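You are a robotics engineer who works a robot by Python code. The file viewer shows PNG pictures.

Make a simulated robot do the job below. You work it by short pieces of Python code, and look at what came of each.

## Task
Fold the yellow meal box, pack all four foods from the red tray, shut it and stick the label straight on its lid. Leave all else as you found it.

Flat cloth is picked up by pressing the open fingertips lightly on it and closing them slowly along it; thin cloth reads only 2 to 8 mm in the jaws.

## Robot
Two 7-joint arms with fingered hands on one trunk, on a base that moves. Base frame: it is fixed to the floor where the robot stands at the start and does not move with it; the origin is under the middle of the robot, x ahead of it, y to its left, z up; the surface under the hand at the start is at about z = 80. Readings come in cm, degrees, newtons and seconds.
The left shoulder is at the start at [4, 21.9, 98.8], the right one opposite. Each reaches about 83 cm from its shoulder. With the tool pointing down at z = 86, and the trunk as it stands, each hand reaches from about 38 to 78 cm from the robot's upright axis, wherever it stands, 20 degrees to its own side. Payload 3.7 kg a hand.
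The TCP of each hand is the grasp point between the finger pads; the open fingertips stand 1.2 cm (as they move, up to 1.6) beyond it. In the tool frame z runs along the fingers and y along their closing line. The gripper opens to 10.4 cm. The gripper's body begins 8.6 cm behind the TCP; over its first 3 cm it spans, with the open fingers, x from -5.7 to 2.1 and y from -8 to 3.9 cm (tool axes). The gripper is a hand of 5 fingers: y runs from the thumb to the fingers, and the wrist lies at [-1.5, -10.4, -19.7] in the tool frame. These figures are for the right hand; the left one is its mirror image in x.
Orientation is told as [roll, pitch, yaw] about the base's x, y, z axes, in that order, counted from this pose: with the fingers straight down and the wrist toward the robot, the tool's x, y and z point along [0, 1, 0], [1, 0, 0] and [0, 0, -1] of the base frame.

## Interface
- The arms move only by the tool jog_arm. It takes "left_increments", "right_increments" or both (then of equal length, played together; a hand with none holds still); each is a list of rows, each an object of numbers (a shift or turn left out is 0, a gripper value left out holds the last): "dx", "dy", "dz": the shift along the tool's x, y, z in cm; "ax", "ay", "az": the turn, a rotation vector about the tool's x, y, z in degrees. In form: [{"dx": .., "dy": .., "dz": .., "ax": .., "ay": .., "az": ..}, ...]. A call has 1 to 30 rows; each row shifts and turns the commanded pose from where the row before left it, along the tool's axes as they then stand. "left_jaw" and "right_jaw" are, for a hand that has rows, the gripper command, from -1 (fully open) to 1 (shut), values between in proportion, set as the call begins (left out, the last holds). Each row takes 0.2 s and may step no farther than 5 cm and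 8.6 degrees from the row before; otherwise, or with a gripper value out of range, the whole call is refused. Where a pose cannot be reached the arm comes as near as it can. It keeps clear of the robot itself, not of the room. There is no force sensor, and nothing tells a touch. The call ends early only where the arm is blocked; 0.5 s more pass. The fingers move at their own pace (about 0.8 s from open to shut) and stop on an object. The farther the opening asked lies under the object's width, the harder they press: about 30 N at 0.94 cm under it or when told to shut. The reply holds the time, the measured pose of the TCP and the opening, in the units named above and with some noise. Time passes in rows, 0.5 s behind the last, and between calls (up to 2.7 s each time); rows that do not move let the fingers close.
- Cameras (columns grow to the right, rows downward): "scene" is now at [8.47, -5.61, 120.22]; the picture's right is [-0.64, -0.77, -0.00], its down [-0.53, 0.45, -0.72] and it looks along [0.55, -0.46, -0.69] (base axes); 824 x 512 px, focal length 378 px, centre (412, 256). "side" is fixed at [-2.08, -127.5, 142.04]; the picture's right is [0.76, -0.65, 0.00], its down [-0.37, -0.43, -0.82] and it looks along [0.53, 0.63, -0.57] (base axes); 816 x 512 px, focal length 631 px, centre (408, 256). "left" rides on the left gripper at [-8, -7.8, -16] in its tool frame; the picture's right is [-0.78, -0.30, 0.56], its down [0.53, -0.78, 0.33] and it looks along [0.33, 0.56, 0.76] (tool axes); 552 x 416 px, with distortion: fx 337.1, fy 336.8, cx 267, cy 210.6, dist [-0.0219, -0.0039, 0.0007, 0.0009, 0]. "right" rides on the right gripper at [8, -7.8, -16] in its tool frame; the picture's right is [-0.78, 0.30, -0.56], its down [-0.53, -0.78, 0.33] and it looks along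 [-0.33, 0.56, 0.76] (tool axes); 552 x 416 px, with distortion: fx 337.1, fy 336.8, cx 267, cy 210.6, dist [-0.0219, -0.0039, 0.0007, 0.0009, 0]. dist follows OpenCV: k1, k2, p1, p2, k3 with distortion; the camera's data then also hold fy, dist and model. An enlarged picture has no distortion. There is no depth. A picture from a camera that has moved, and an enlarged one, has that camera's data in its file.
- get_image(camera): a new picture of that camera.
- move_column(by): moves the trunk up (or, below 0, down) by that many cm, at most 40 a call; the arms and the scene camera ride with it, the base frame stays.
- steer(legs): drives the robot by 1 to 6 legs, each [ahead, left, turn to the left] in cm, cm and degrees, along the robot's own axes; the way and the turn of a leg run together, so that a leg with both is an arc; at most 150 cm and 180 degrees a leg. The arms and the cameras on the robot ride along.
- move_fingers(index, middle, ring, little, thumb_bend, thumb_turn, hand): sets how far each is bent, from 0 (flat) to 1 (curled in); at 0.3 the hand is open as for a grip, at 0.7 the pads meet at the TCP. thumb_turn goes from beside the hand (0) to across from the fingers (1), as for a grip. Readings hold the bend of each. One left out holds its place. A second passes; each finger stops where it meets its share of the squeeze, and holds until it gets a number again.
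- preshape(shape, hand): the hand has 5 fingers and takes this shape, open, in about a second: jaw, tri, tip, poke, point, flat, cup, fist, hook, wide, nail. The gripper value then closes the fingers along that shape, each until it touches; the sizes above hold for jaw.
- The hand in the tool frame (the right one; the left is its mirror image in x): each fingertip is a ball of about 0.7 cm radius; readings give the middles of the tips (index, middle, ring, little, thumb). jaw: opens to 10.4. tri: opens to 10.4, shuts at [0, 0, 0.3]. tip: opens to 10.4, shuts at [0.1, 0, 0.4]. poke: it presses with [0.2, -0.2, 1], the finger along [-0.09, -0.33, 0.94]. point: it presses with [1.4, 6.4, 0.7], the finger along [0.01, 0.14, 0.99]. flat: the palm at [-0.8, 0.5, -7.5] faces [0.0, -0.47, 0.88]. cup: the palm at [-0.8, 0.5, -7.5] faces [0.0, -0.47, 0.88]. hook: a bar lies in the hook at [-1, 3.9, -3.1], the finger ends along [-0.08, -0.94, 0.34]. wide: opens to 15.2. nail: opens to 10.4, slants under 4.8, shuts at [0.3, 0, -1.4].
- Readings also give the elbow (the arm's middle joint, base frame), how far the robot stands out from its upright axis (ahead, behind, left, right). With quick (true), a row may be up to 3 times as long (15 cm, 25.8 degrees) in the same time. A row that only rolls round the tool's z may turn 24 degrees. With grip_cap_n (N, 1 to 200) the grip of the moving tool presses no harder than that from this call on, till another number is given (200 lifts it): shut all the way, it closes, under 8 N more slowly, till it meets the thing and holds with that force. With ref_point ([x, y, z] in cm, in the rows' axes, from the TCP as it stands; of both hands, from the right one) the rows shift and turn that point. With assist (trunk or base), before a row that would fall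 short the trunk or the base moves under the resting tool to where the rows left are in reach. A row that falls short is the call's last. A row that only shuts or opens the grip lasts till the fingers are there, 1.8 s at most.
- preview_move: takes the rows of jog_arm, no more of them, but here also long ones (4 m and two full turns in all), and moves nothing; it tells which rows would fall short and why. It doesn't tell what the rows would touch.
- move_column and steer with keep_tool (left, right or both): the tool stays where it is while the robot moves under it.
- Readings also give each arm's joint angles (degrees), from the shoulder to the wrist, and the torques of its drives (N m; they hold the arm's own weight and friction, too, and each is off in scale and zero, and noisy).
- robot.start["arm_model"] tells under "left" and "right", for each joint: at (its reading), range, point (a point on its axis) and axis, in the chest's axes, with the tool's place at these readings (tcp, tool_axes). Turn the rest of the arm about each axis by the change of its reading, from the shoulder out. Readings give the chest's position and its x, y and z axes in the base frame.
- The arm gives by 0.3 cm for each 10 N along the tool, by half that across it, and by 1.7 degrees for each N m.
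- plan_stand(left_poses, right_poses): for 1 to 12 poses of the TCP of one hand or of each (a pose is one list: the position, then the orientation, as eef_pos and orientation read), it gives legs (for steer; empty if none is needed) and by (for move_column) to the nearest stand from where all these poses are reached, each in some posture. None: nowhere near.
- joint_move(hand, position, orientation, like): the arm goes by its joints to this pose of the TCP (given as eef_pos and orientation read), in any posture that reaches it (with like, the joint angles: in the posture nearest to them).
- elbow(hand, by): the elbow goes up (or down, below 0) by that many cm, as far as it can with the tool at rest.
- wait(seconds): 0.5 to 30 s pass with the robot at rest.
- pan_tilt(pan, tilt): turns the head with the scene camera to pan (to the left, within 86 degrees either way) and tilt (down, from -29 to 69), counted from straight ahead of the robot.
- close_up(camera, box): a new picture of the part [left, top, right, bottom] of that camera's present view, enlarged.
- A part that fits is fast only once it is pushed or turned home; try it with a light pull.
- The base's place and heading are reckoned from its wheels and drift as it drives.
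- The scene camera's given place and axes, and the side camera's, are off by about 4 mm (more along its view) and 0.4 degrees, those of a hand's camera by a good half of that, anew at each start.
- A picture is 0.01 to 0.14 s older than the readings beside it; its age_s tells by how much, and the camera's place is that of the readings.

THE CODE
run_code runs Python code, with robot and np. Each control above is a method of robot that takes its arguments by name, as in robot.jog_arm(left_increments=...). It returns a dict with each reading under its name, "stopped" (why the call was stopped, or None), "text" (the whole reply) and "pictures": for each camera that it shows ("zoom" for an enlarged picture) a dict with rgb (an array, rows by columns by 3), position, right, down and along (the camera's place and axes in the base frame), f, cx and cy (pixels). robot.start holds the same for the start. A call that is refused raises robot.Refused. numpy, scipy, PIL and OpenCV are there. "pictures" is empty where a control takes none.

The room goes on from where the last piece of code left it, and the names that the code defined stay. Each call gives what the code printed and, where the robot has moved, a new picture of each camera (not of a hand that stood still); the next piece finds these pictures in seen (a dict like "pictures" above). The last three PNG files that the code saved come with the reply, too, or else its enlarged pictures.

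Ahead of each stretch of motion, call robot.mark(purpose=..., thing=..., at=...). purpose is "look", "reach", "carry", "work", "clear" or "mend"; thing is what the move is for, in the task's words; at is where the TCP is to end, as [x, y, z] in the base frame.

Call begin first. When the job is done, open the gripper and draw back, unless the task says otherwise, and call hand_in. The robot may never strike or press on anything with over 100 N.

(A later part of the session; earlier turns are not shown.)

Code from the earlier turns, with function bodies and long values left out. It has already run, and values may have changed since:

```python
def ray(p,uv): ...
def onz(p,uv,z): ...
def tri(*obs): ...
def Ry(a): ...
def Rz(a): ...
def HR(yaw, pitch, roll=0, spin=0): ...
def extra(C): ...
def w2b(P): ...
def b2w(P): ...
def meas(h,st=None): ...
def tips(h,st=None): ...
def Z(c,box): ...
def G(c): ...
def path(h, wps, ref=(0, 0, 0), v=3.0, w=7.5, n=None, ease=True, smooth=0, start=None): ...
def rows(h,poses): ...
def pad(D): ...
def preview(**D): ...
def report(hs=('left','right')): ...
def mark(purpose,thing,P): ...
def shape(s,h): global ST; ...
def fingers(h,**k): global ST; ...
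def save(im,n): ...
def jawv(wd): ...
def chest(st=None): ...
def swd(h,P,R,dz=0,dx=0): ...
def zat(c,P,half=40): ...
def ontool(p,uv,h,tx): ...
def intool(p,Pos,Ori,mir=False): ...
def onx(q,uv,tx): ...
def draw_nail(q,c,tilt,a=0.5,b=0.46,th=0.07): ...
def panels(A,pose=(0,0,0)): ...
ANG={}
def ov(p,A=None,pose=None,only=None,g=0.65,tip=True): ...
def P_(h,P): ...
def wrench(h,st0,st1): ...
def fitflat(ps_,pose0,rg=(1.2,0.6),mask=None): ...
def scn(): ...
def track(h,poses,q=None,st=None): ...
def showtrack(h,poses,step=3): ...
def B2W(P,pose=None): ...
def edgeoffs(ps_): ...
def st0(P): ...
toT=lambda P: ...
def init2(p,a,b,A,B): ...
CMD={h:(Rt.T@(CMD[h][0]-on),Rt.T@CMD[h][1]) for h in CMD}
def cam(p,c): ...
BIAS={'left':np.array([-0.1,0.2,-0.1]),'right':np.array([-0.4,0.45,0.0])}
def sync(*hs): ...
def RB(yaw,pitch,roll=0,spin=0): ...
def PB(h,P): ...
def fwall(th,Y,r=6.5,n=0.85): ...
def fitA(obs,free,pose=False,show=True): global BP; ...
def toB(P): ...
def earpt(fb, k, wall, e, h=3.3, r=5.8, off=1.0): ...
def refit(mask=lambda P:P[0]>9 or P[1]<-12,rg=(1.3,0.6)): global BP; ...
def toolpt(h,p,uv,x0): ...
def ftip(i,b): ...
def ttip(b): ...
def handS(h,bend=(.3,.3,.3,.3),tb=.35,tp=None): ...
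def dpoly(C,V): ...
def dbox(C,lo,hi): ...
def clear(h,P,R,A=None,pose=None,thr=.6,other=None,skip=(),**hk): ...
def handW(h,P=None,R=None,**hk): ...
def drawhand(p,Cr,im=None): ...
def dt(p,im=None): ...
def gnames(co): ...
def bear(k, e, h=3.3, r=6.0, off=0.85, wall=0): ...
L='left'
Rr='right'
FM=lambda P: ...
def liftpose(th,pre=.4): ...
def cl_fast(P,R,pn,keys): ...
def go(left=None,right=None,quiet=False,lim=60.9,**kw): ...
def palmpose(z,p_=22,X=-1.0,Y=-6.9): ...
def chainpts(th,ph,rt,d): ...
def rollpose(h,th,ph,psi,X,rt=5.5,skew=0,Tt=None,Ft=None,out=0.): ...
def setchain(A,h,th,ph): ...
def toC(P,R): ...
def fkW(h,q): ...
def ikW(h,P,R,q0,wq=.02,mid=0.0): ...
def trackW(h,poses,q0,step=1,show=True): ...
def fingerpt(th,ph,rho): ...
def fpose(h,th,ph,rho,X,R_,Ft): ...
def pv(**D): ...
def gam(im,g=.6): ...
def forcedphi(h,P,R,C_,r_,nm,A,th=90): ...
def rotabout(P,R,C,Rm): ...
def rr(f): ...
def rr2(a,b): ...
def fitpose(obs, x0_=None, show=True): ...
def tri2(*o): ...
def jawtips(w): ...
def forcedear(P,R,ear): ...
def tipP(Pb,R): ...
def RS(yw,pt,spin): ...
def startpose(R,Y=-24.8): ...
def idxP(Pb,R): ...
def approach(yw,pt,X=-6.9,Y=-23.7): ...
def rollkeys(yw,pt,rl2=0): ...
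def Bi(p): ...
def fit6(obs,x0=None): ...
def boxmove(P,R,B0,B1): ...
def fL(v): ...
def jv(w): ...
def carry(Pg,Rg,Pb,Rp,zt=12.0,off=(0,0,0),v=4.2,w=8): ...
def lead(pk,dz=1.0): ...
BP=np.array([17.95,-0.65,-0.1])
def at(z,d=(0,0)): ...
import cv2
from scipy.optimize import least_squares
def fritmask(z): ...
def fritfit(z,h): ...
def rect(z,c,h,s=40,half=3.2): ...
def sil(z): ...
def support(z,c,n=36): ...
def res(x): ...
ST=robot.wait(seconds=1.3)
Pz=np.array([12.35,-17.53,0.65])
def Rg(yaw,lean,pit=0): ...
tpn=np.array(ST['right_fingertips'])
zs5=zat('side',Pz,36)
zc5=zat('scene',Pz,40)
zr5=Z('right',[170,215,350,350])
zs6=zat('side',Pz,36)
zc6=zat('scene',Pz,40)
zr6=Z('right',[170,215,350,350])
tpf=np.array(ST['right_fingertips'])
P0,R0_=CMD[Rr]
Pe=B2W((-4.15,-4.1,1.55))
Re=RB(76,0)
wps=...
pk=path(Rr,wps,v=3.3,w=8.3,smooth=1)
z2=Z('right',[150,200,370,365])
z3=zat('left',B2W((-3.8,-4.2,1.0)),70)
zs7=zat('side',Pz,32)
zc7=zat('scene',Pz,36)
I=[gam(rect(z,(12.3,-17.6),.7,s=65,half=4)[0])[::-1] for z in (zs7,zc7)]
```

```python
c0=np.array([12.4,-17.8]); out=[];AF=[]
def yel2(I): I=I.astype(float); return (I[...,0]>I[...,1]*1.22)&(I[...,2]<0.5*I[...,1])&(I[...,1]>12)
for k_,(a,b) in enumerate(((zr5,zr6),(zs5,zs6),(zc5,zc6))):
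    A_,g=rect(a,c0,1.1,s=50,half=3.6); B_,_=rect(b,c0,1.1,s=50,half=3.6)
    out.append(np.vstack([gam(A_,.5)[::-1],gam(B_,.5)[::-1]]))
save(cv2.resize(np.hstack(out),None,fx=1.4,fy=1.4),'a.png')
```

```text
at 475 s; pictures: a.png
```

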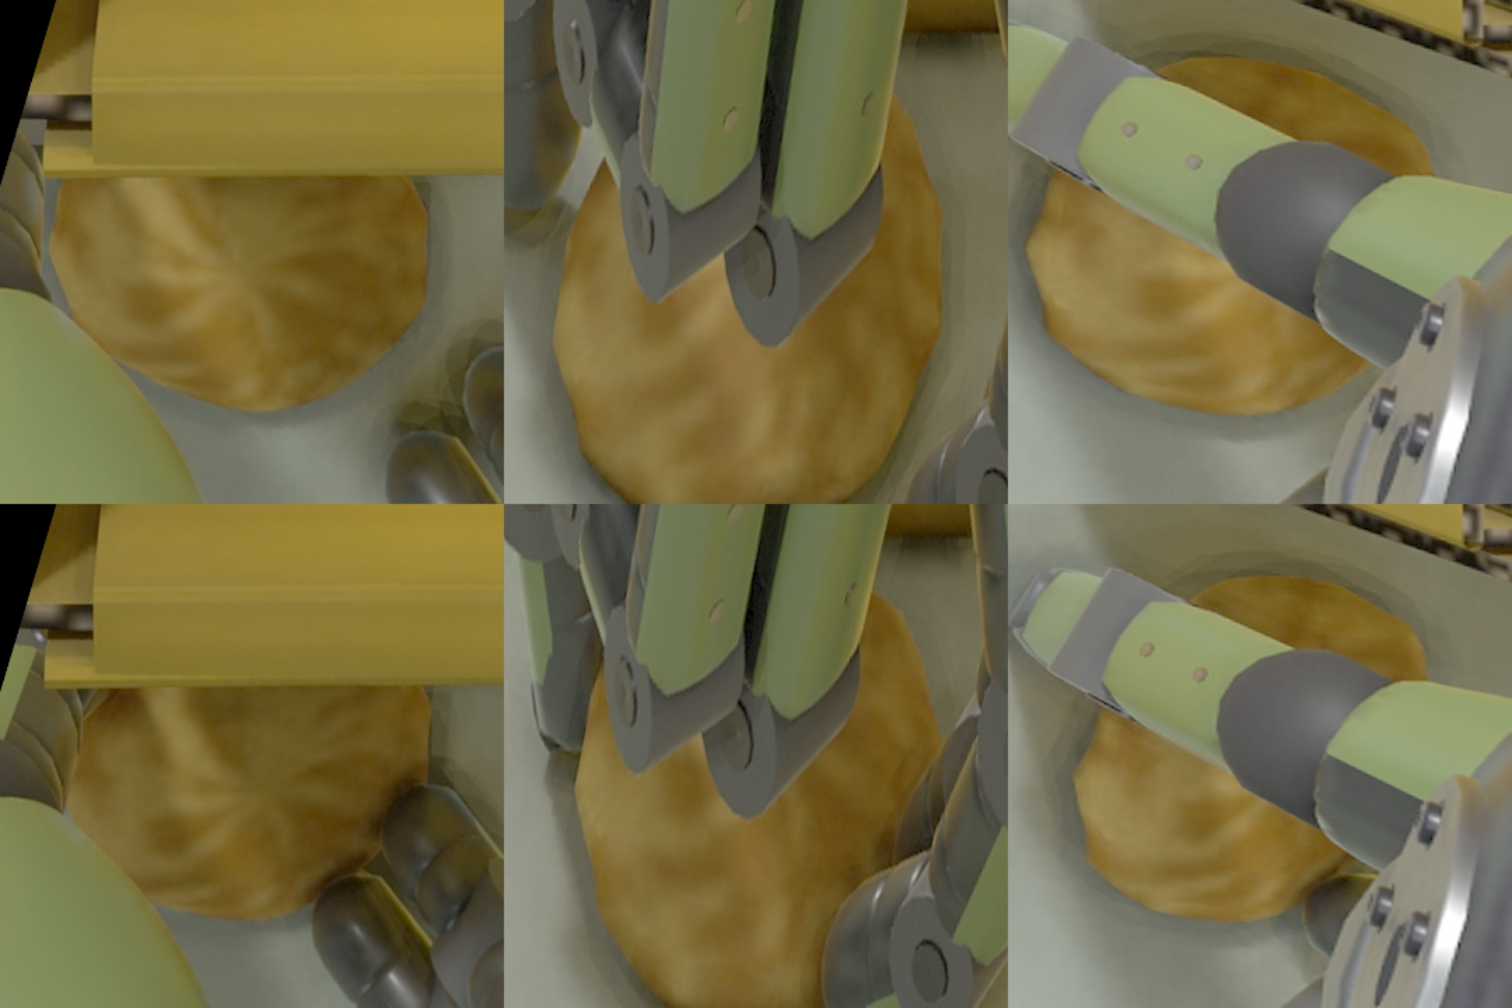

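```python
for a,b in (((628,218),(1255-816,80)),((597,170),(1163-816,91)),((232,362),(1318-816,410)),((287,398),(1399-816,373)),((508,137),(1083-816,143)),((410,237),(1253-816,225))):
    P,r=tri((zs7,a),(zc7,b)); print(P.round(2),r)
F=np.array([12.55,-17.88,0]); Rq=HR(0,0.6); Pq=F+[-0.15,0,1.14]
P0,R0_=CMD[Rr]; BIAS[Rr]=np.array([-0.08,0.05,0.12])
wps=[(P0+[0,0,5.5],R0_),(P0+[0,-1.5,9.6],RB(66,0)),(P_(Rr,(12.9,-13.5,11.2)),HR(26,0)),(P_(Rr,Pq+[0,0,8.6]),HR(4,0)),(P_(Rr,Pq+[0,0,2.6]),Rq)]
pf=path(Rr,wps,v=3.8,w=8.2,smooth=1)
print(len(pf),pv(right=pf))
for i,(P,R) in enumerate(pf): 
    c=clear(Rr,P+BIAS[Rr],R,tp=tpn,thr=.7,skip=('base',),other=handW(L))
    if c: print(i,np.round(toB(P),1),c)
```

```text
[ 15.24 -18.51   1.26] [0.0, 0.0]
[ 15.14 -17.11   1.18] [0.0, 0.0]
[  9.82 -18.44   0.22] [0.0, 0.0]
[ 10.32 -19.7    0.36] [0.02, 0.02]
[ 14.23 -15.75   1.08] [0.0, 0.0]
[ 12.43 -17.87   1.23] [0.01, 0.01]
13 13 every row is in reach
at 475 s; pictures: scene, side
```

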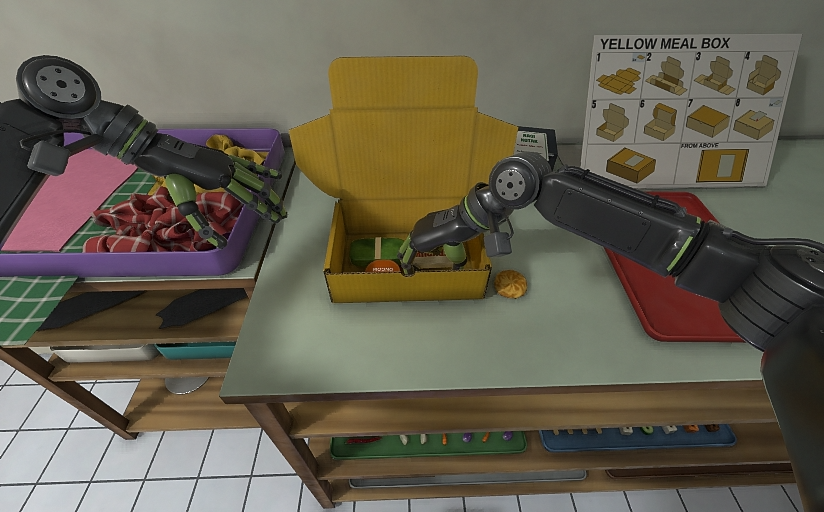

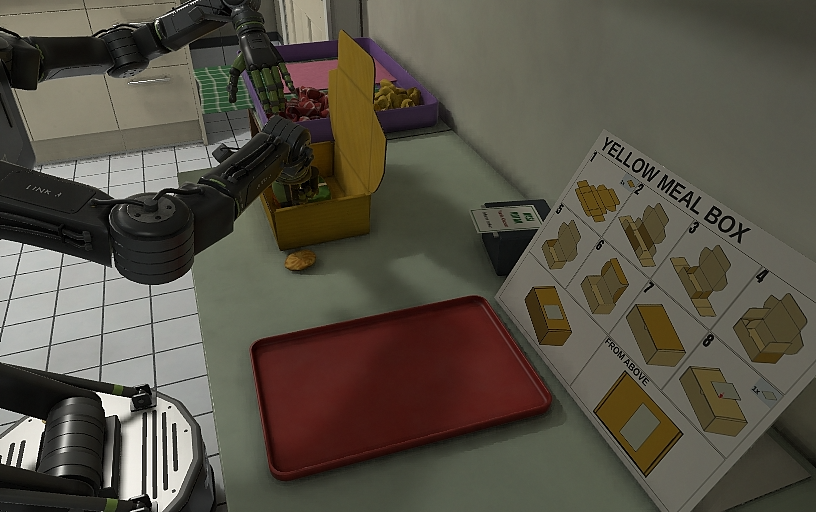

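```python
Pq=np.array([12.38,-17.92,1.14])
wps=[(P0+[0,0,5.5],R0_),(P0+[0,-1.5,9.6],RB(66,0)),(P_(Rr,(12.9,-13.5,11.2)),HR(26,0)),(P_(Rr,Pq+[0,0,8.6]),HR(4,0)),(P_(Rr,Pq+[0,0,1.6]),Rq)]
pf=path(Rr,wps,v=3.8,w=8.2,smooth=1)+[(P_(Rr,Pq+[0,0,.5]),Rq),(P_(Rr,Pq),Rq)]
mark('mend','fritter',Pq)
go(right=pf,right_jaw=jv(7.0),grip_cap_n=20)
def look3(hs=40):
    global zsA,zcA,zrA
    zsA=zat('side',Pz+[0,0,1],hs); zcA=zat('scene',Pz+[0,0,1],hs+4); zrA=Z('right',[160,205,370,365])
    save(np.hstack([gam(zsA['rgb']),gam(zcA['rgb'])]),'a.png'); save(gam(zrA['rgb']),'b.png')
look3()
```

```text
right tcp [ 12.37 -17.78   1.33] err [-0.09  0.19  0.31] [-0.1 -0.2  0. ] w 6.86 q [77.2, 48.4, -88.0, 113.2, 43.7, -71.2, 70.6] elb [-13. -45.  23.]
    tips [[16.62, -16.87, 0.88], [16.59, -18.62, 0.95], [11.55, -20.27, 6.81], [11.51, -21.38, 7.43], [8.15, -17.82, 0.97]] tq [19.08, 0.47, 5.62, 1.82, -0.99, 0.21, 0.04]
at 479 s; pictures: scene, right, side, a.png, b.png
```

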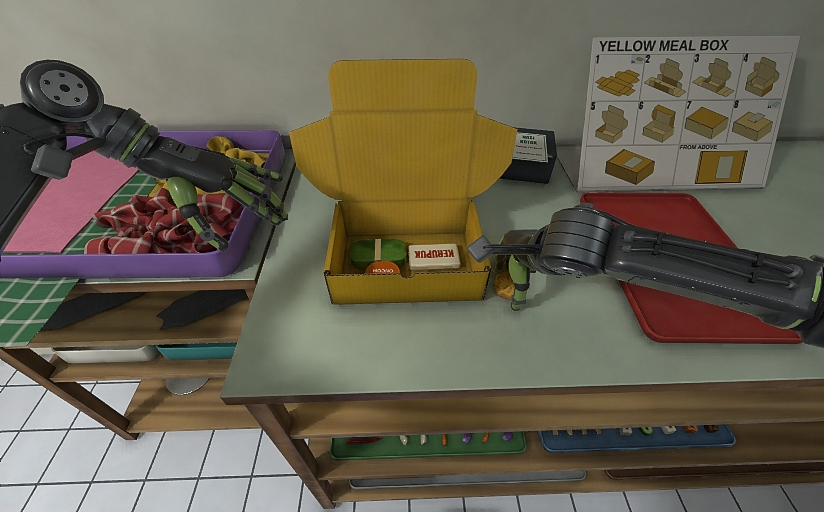

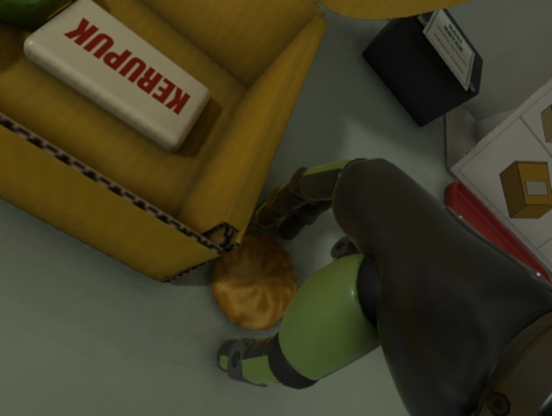

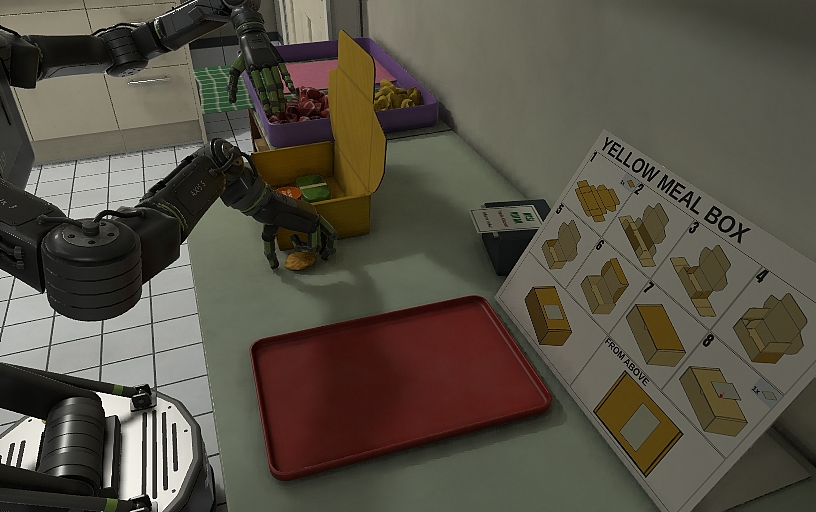

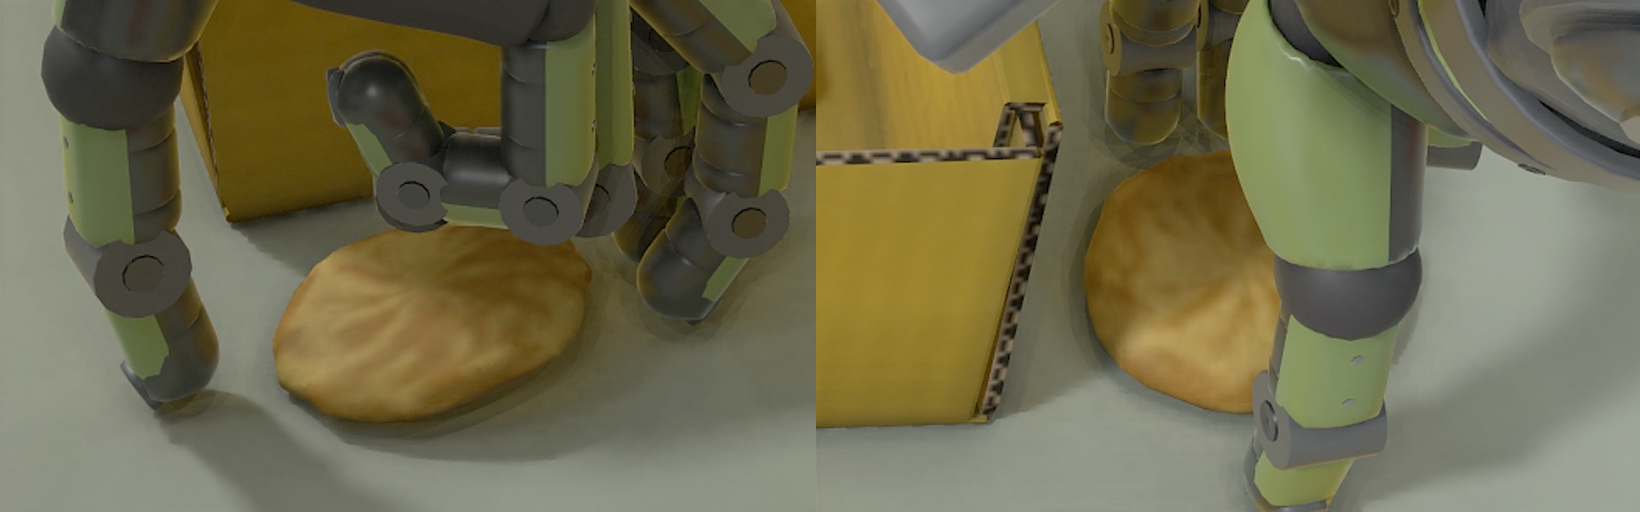

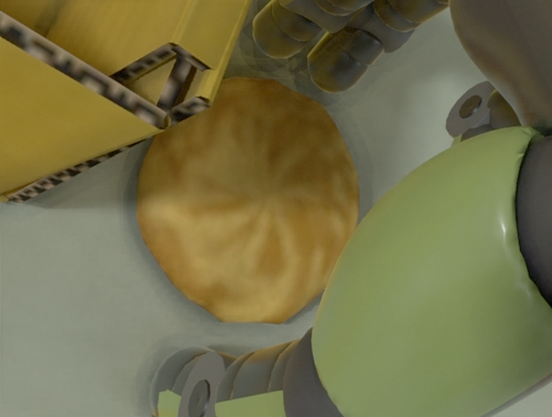

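```python
P0,R0_=CMD[Rr]
mark('mend','fritter',Pq)
go(right=[(P0+[-0.05,-0.1,-0.06],R0_)]*6,right_jaw=jv(3.1),grip_cap_n=5)
print(ST['right_bend'],ST['right_fingertips']); look3()
```

```text
right tcp [ 12.43 -18.06   1.22] err [0.02 0.01 0.26] [-0.2 -0.2 -0.2] w 3.44 q [77.1, 48.6, -87.9, 113.2, 43.8, -71.0, 70.4] elb [-14. -45.  23.]
    tips [[14.61, -17.35, 0.82], [14.6, -18.94, 0.89], [11.67, -20.57, 7.38], [11.63, -21.67, 7.93], [9.9, -18.07, 0.92]] tq [19.51, 1.25, 5.45, 1.43, -0.86, 0.15, -0.1]
[0.58, 0.6, 1.0, 1.0, 0.56, 1.0] [[0.72, 2.17, 0.43], [-0.87, 2.17, 0.36], [-2.53, -0.67, -6.16], [-3.64, -0.7, -6.71], [-0.02, -2.54, 0.26]]
at 481 s; pictures: scene, right, side, a.png, b.png
```

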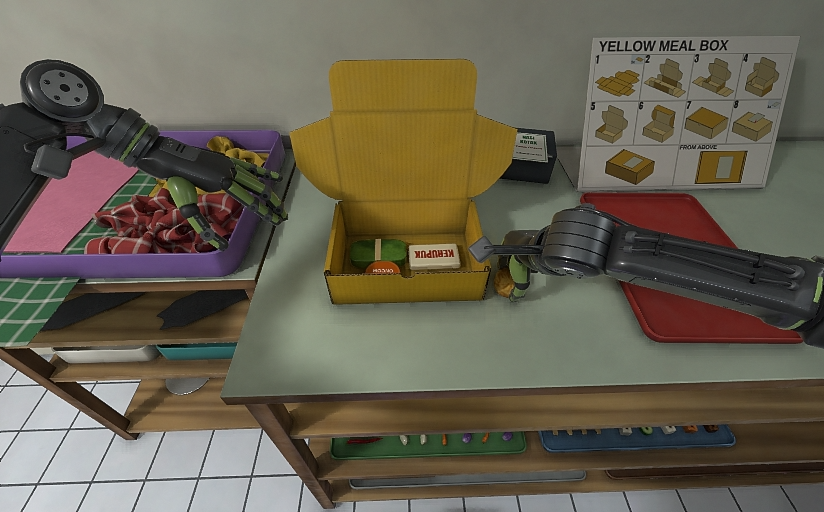

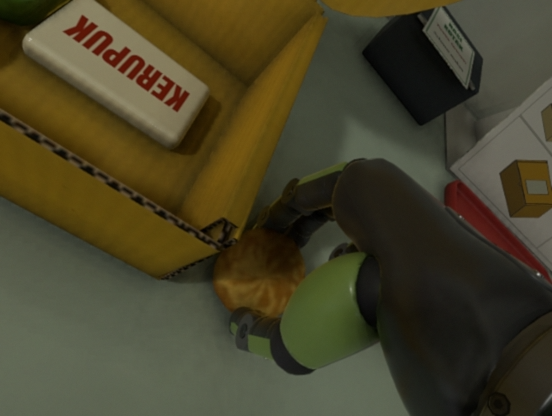

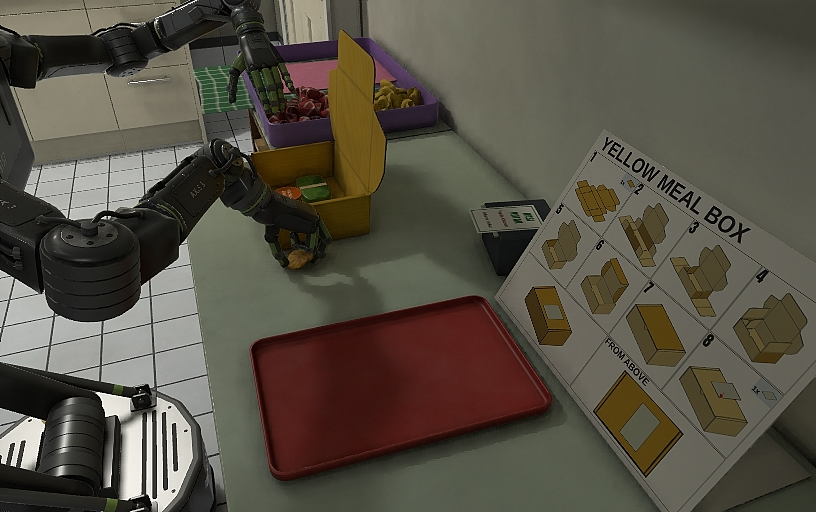

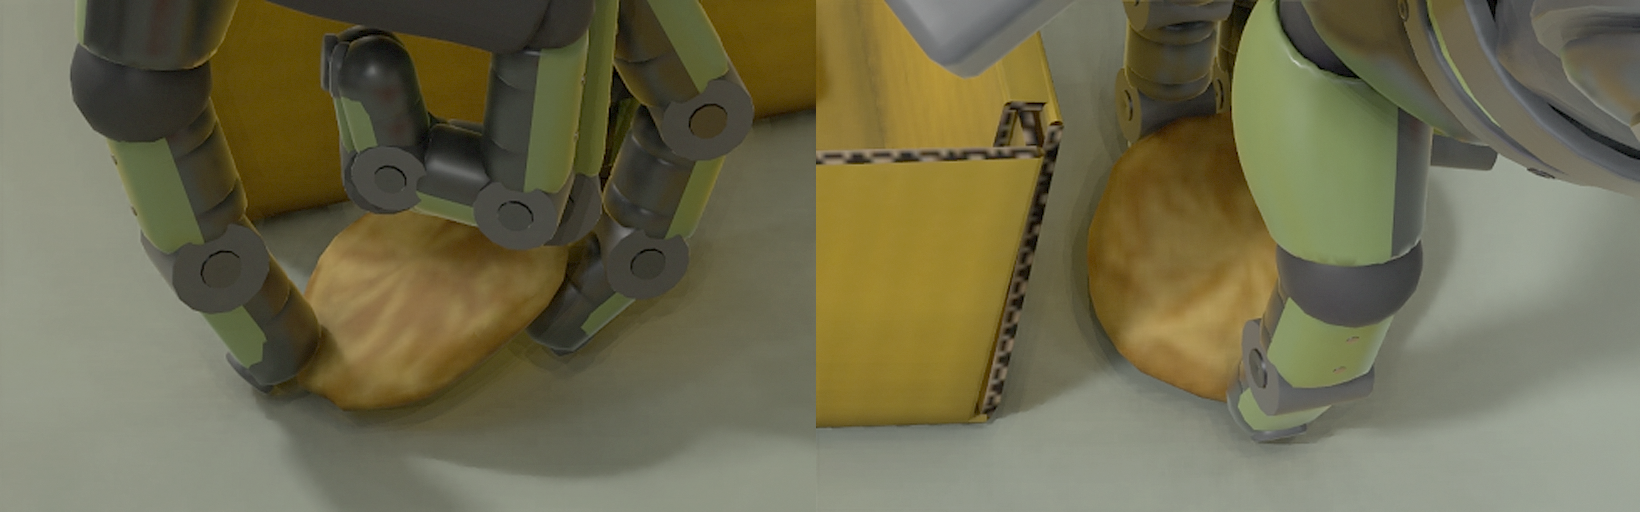

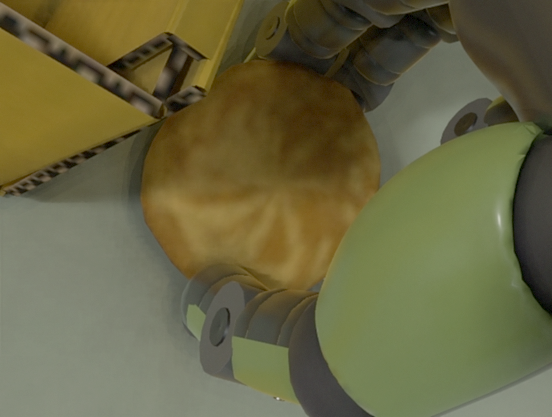

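```python
P0,R0_=CMD[Rr]
ps=[(P0+np.array(d),R0_) for d in ((0,0,0),(0.05,0,.15),(0.15,0,.45),(0.3,0,.8),(0.4,0,1.1),(0.45,0,1.25))]
go(right=ps,right_jaw=jv(2.0),grip_cap_n=5)
print(ST['right_bend'],ST['right_fingertips']); look3()
```

```text
right tcp [ 12.66 -18.06   2.25] err [-0.2   0.01  0.04] [-0.1 -0.2 -0.1] w 1.89 q [78.1, 48.8, -87.1, 113.2, 45.2, -71.7, 69.4] elb [-13. -45.  24.]
    tips [[14.06, -17.27, 1.98], [14.08, -18.94, 2.03], [12.07, -20.54, 8.56], [11.92, -21.75, 9.15], [11.17, -18.07, 2.03]] tq [19.68, 0.64, 5.61, 1.34, -0.91, 0.32, -0.01]
[0.65, 0.65, 1.0, 1.0, 0.62, 1.0] [[0.8, 1.4, 0.29], [-0.87, 1.42, 0.24], [-2.49, -0.49, -6.31], [-3.7, -0.63, -6.9], [-0.01, -1.49, 0.2]]
at 483 s; pictures: scene, right, side, a.png, b.png
```

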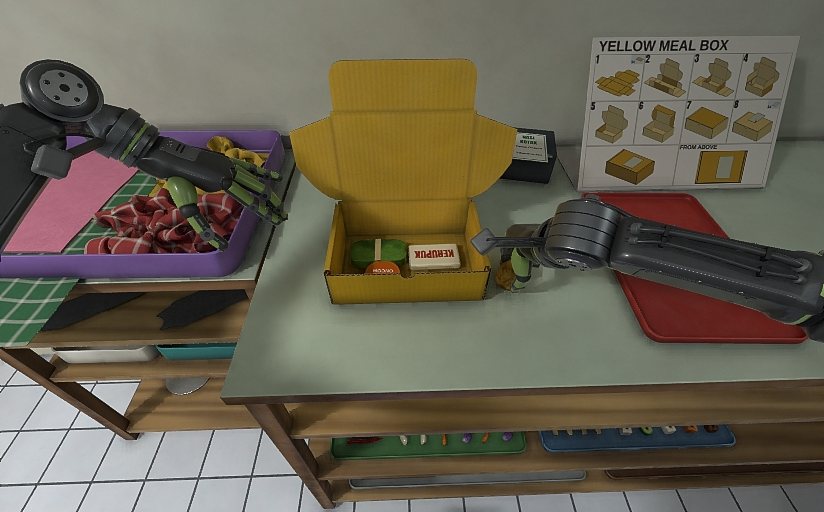

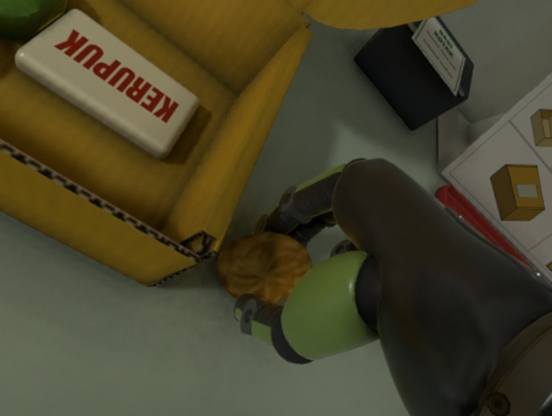

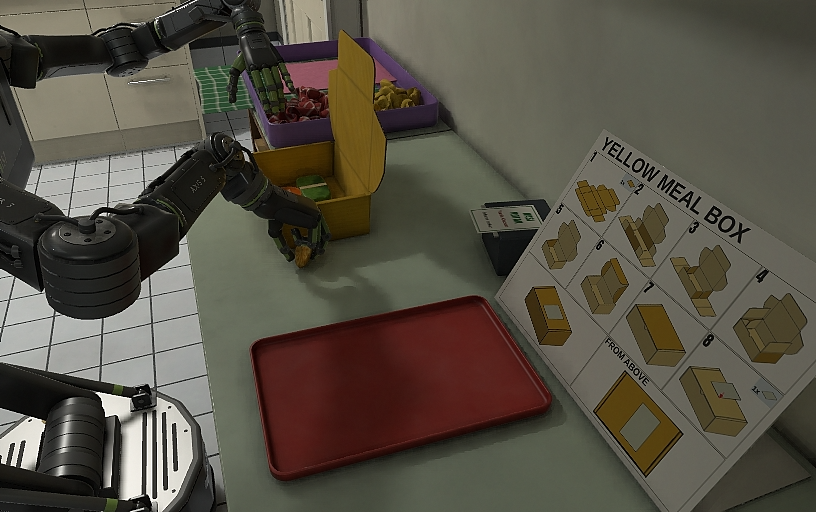

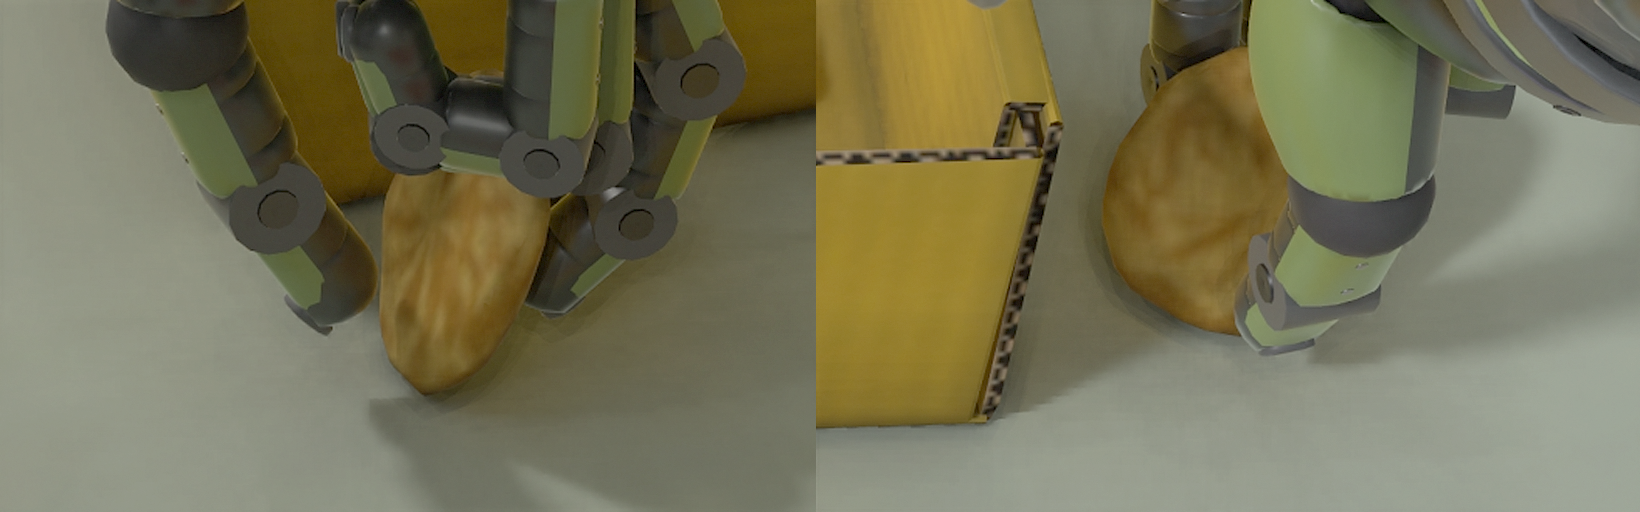

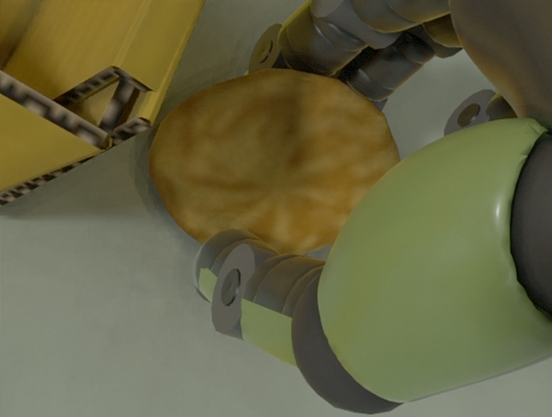

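```python
report([Rr])
# outline points of the fritter (hand-picked from the three zooms)
OS=[(385,200),(380,300),(385,345),(403,375),(425,395),(462,388),(500,345),(527,290),(545,230),(550,200)]
OC=[(1103-816,215),(1112-816,165),(1140-816,112),(1170-816,76),(1240-816,46),(1112-816,260),(1135-816,297),(1170-816,322),(1235-816,335)]
OR=[(150,155),(160,122),(190,98),(265,68),(330,77),(372,103),(398,148),(158,195),(185,228),(310,250),(335,238)]
def dist_ray(z,uv,c,M):
    d=ray(z,np.array(uv,float)); d=d[1] if isinstance(d,tuple) else d
    Mi=np.linalg.inv(M); o=Mi@(z['position']-c); e=Mi@d; e/=np.linalg.norm(e)
    q=o-(o@e)*e; n=np.linalg.norm(q); g=Mi.T@(q/n)
    return (n-1)/np.linalg.norm(g)
def res(x):
    R=Rz(x[4])@Ry(-x[3]); M=R@np.diag([x[5],2.78,x[6]])
    return np.array([dist_ray(z,uv,x[:3],M) for z,O in ((zsA,OS),(zcA,OC),(zrA,OR)) for uv in O]+[(x[5]-2.75)*.5,(x[6]-.62)*.5])
s=least_squares(res,[13,-18,2.6,60,0,2.75,.62]); print(s.x.round(2),np.std(s.fun).round(3))
x=s.x; R=Rz(x[4])@Ry(-x[3]); print('normal',R[:,2].round(2),'lowest',(x[2]-np.linalg.norm((R@np.diag([x[5],2.78,x[6]]))[2])).round(2))
print('tips in fritter frame',((tips(Rr)[[0,1,4]]-x[:3])@R).round(2))
```

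```text
right tcp [ 12.66 -18.06   2.25] err [-0.2   0.01  0.04] [-0.1 -0.2 -0.1] w 1.89 q [78.1, 48.8, -87.1, 113.2, 45.2, -71.7, 69.4] elb [-13. -45.  24.]
    tips [[14.06, -17.27, 1.98], [14.08, -18.94, 2.03], [12.07, -20.54, 8.56], [11.92, -21.75, 9.15], [11.17, -18.07, 2.03]] tq [19.68, 0.64, 5.61, 1.34, -0.91, 0.32, -0.01]
[ 13.26 -18.06   2.41  63.18   4.81   2.86   0.64] 0.065
normal [-0.89 -0.07  0.45] lowest -0.16
tips in fritter frame [[ 0.01  0.73 -0.97]
 [ 0.   -0.94 -0.83]
 [-1.27  0.17  1.69]]
at 483 s; pictures: none, as the robot has not moved
```

```python
P0,R0_=CMD[Rr]
ps=[(P0+np.array(d),R0_) for d in ((-0.1,0,.15),(-0.35,0,.4),(-0.6,0,.6),(-0.7,0,.7),(-0.7,0,.75),(-0.7,0,1.3),(-0.7,0,2.2))]
mark('carry','fritter',Pe)
go(right=ps,right_jaw=1,grip_cap_n=4)
print(ST['right_bend'],ST['right_fingertips']); Pz=np.array([12.35,-17.8,2.5]); look3(44)
```

```text
right tcp [ 11.91 -18.1    4.48] err [-0.25 -0.03  0.07] [-0.1 -0.2 -0.1] w 0.9 q [80.1, 49.8, -85.5, 115.6, 47.9, -74.5, 68.9] elb [-13. -45.  25.]
    tips [[12.87, -17.2, 4.11], [13.01, -19.0, 4.1], [11.15, -20.56, 10.69], [11.15, -21.72, 11.17], [10.76, -18.12, 4.22]] tq [19.96, 0.73, 5.84, 1.13, -0.88, 0.28, -0.05]
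[0.68, 0.67, 0.99, 1.0, 0.66, 1.0] [[0.9, 0.95, 0.38], [-0.9, 1.09, 0.4], [-2.47, -0.67, -6.22], [-3.63, -0.66, -6.69], [-0.02, -1.16, 0.24]]
at 485 s; pictures: scene, right, side, a.png, b.png
```

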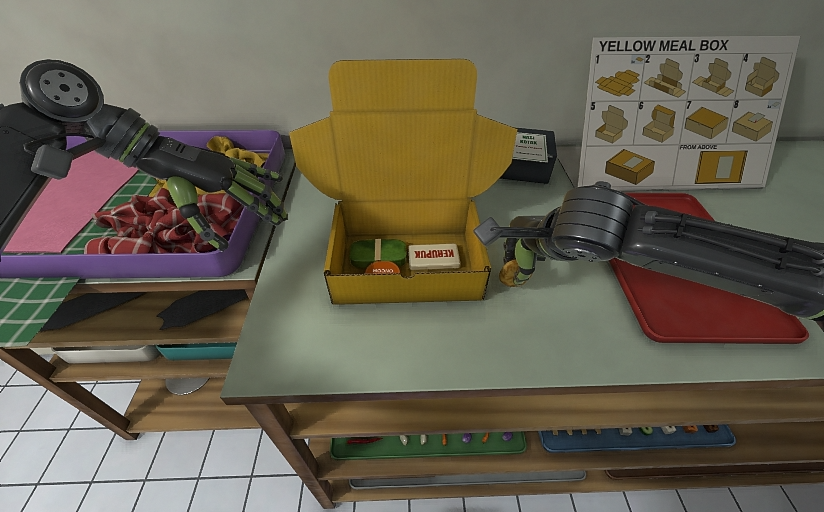

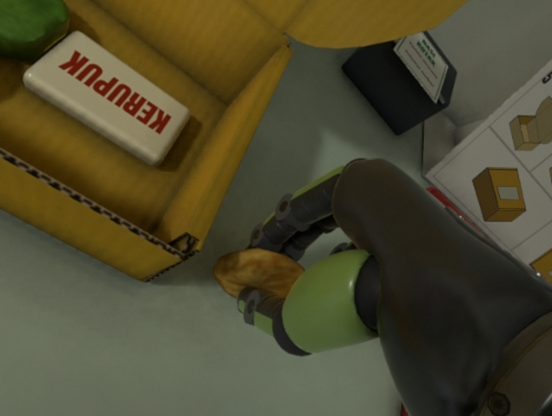

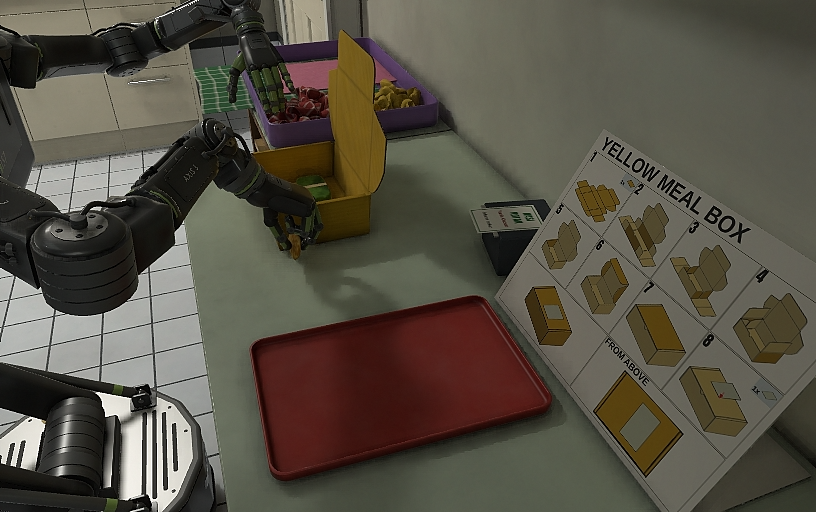

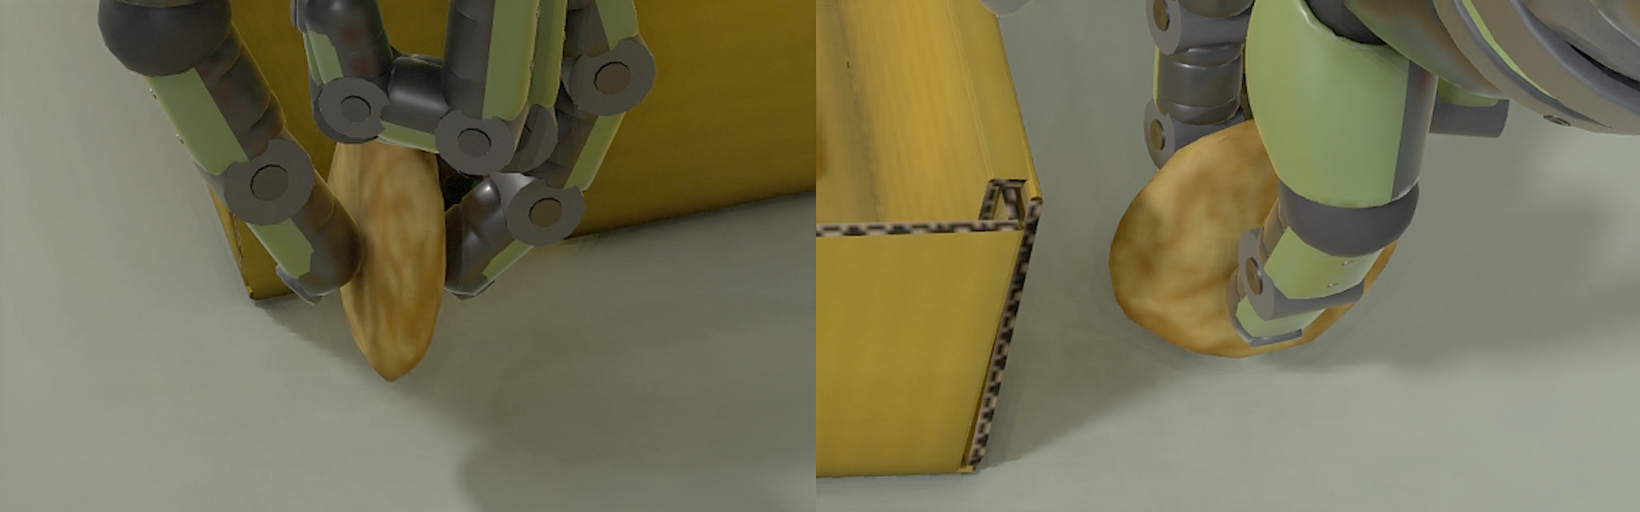

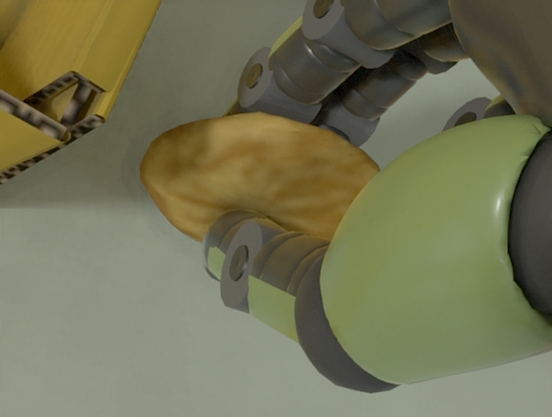

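```python
OS=[(335,150),(330,185),(342,305),(358,345),(375,370),(390,380),(415,365),(438,320),(446,260),(443,200),(436,160)]
OC=[(1110-816,258),(1122-816,222),(1150-816,180),(1180-816,148),(1250-816,120),(1113-816,295),(1130-816,322),(1170-816,347),(1235-816,358),(1300-816,343),(1345-816,315),(1395-816,250)]
OR=[(140,172),(152,145),(180,124),(255,112),(320,126),(375,162),(150,200),(170,225),(198,240)]
s=least_squares(res,[12,-18,4.5,85,0,2.75,.62]); print(s.x.round(2),np.std(s.fun).round(3))
x=s.x; R=Rz(x[4])@Ry(-x[3]); Pm,Rm=meas(Rr)
cF=(x[:3]-Pm)@Rm; nF=R[:,2]@Rm; print('centre in tool',cF.round(2),'normal in tool',nF.round(2))
print('tips in fritter frame',((tips(Rr)[[0,1,4]]-x[:3])@R).round(2))
MF=Rm.T@R@np.diag([x[5],2.8,x[6]])
ringF=cF+np.array([[np.cos(a),np.sin(a),0] for a in np.linspace(0,6.283,24)])@MF.T
print('lowest in tool z',ringF[:,2].max().round(2))
```

```text
[ 11.95 -18.14   4.45  77.98   4.34   2.8    0.61] 0.04
centre in tool [-0.04  0.04  0.03] normal in tool [-0.08 -0.97 -0.22]
tips in fritter frame [[-0.13  0.86 -1.04]
 [-0.14 -0.94 -1.04]
 [-0.47  0.11  1.12]]
lowest in tool z 2.74
at 485 s; pictures: none, as the robot has not moved
```

```python
pr=G('right')
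for uv in ((26,82),(90,125),(150,163)): print([toB(onz(pr,uv,z)).round(2) for z in (0.6,1.0)])
tpf=np.array(ST['right_fingertips']); P0,R0_=CMD[Rr]; BIAS[Rr]=np.array([-0.08,0.0,0.13])
Re=RB(89,24); low=(ringF@Re.T)[:,2].min(); il=(ringF@Re.T)[:,2].argmin(); print('low',low,(ringF@Re.T)[il],'normal',Re@nF)
Pe=B2W((-4.2,-1.9,0.34-low))
wps=[(P0+[0,0,6.5],HR(10,2)),(PB(Rr,(-5.0,-14.5,13.6)),HR(28,6)),(PB(Rr,(-4.0,-6.0,13.6)),HR(58,13)),(PB(Rr,(-3.9,-2.2,11.5)),RB(80,20)),(PB(Rr,(-4.1,-1.9,7.0)),Re),(P_(Rr,Pe),Re)]
pk=path(Rr,wps,v=3.3,w=8.0,smooth=1)
print(len(pk),pv(right=pk))
for i,(P,R) in enumerate(pk):
    c=clear(Rr,P+BIAS[Rr],R,tp=tpf,thr=.8,skip=('base','table','tray'),other=handW(L))
    C=P+BIAS[Rr]+ringF@R.T
    d=min(dpoly(C,v).min() for k,v in panels(ANG,BP).items() if k!='base')-.3
    print(i,np.round(toB(P),1),round(np.degrees(np.arctan2(R[1,1],R[0,1]))),c,round(d,2))
showtrack(Rr,pk,3)
# laying down
for pit,Y,z in ((16,-2.7,2.7),(8,-3.6,2.3),(2,-4.3,2.1),(0,-4.3,5)):
    print(pit,clear(Rr,B2W((-4.2,Y,z)),RB(89,pit),tp=tpn,thr=.9,skip=('base','table')),toB((B2W((-4.2,Y,z))+tpn@RB(89,pit).T)[4]).round(1),toB((B2W((-4.2,Y,z))+tpn@RB(89,pit).T)[0]).round(1))
```

```text
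[array([-0.97, -0.64,  0.6 ]), array([-1.22, -0.81,  1.  ])]
[array([-1.03, -4.75,  0.6 ]), array([-1.28, -4.84,  1.  ])]
[array([-0.94, -8.96,  0.6 ]), array([-1.2 , -8.97,  1.  ])]
low -2.74402995789066 [-0.29  0.56 -2.74] normal [ 0.06 -0.98 -0.19]
15 15 every row is in reach
0 [ -5.8 -17.4   6.4] 2 {} 2.19
1 [ -5.7 -17.3   9. ] 7 {} 2.14
2 [ -5.5 -16.7  11.1] 14 {} 2.6
3 [ -5.2 -15.6  12.5] 21 {} 2.82
4 [ -4.9 -14.1  13.2] 29 {} 2.71
5 [ -4.6 -12.2  13.5] 36 {} 2.52
6 [ -4.4 -10.   13.5] 44 {} 2.86
7 [-4.2 -7.9 13.5] 51 {} 4.11
8 [-4.  -6.1 13.2] 59 {} 4.12
9 [-3.9 -4.6 12.7] 66 {} 3.75
10 [-3.9 -3.3 11.9] 73 {} 3.18
11 [-3.9 -2.4 10.4] 81 {} 2.28
12 [-4.  -2.   7.7] 87 {} 1.42
13 [-4.1 -1.9  4.9] 89 {} 1.15
14 [-4.1 -1.9  3. ] 89 {} 0.98
0 [ 82.  50. -84. 115.  51. -73.  65.] elb [-14. -45.  25.] wr [  1. -20.  26.] e 0.0 swd 36.2
3 [ 87.  53. -81. 114.  65. -65.  43.] elb [-15. -46.  28.] wr [  2. -22.  31.] e 0.0 swd 36.9
6 [ 86.  48. -79. 107.  78. -53.  16.] elb [-13. -44.  27.] wr [  5. -21.  31.] e 0.0 swd 39.6
9 [ 80.  41. -75.  96.  99. -48. -19.] elb [-10. -41.  25.] wr [  9. -20.  29.] e 0.0 swd 44.0
12 [ 69.  32. -68.  79. 119. -58. -59.] elb [ -9. -37.  19.] wr [ 15. -20.  22.] e 0.0 swd 49.7
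14 [ 64.  30. -68.  75. 120. -58. -67.] elb [ -9. -37.  17.] wr [ 15. -20.  17.] e 0.0 swd 51.0
16 {} [-4.3 -6.7  1.2] [-5.   1.4  3.5]
8 {} [-4.3 -7.8  1.4] [-5.   0.6  2.5]
2 {} [-4.3 -8.5  1.6] [-5.  -0.1  1.9]
0 {} [-4.3 -8.5  4.7] [-5.  -0.1  4.6]
at 485 s; pictures: scene, side
```

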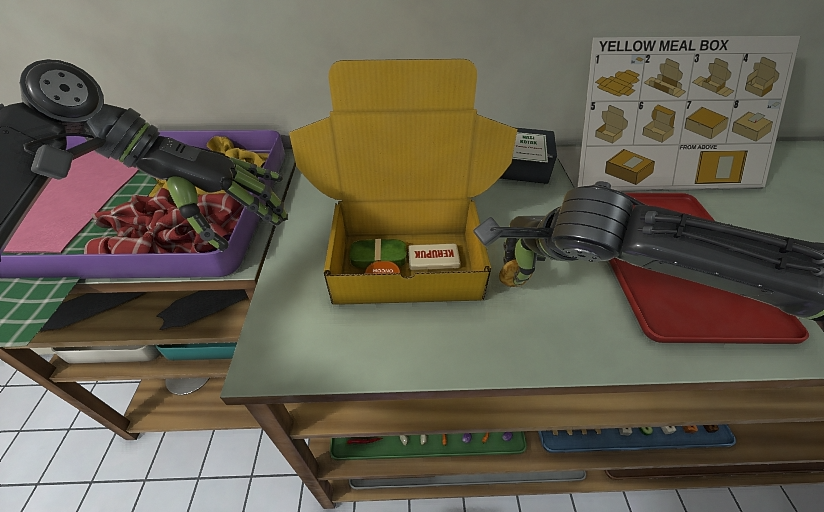

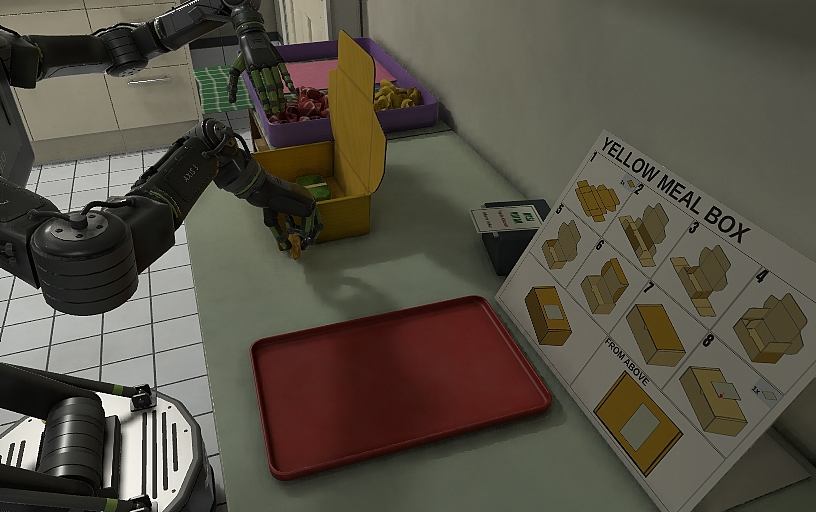

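```python
mark('carry','fritter',Pe)
go(right=pk)
print(toB(meas(Rr)[0]))
z2=Z('right',[150,200,370,365]); z3=zat('left',B2W((-3.8,-3.2,2.0)),70)
save(gam(z2['rgb']),'a.png'); save(gam(z3['rgb']),'b.png')
```

```text
right tcp [13.59 -2.5   2.96] err [-0.24  0.05  0.01] [ 0.5 -0.3 -0. ] w 1.0 q [63.5, 31.1, -66.7, 76.8, 119.0, -57.3, -65.6] elb [-10. -37.  16.]
    tips [[12.71, -1.46, 3.0], [14.51, -1.36, 3.05], [15.97, -5.59, 8.44], [17.2, -5.98, 8.93], [13.57, -3.53, 2.29]] tq [23.72, 0.83, 5.42, 3.28, 0.54, 0.57, 0.05]
[-4.36 -1.85  2.96]
at 488 s; pictures: scene, right, side, a.png, b.png
```

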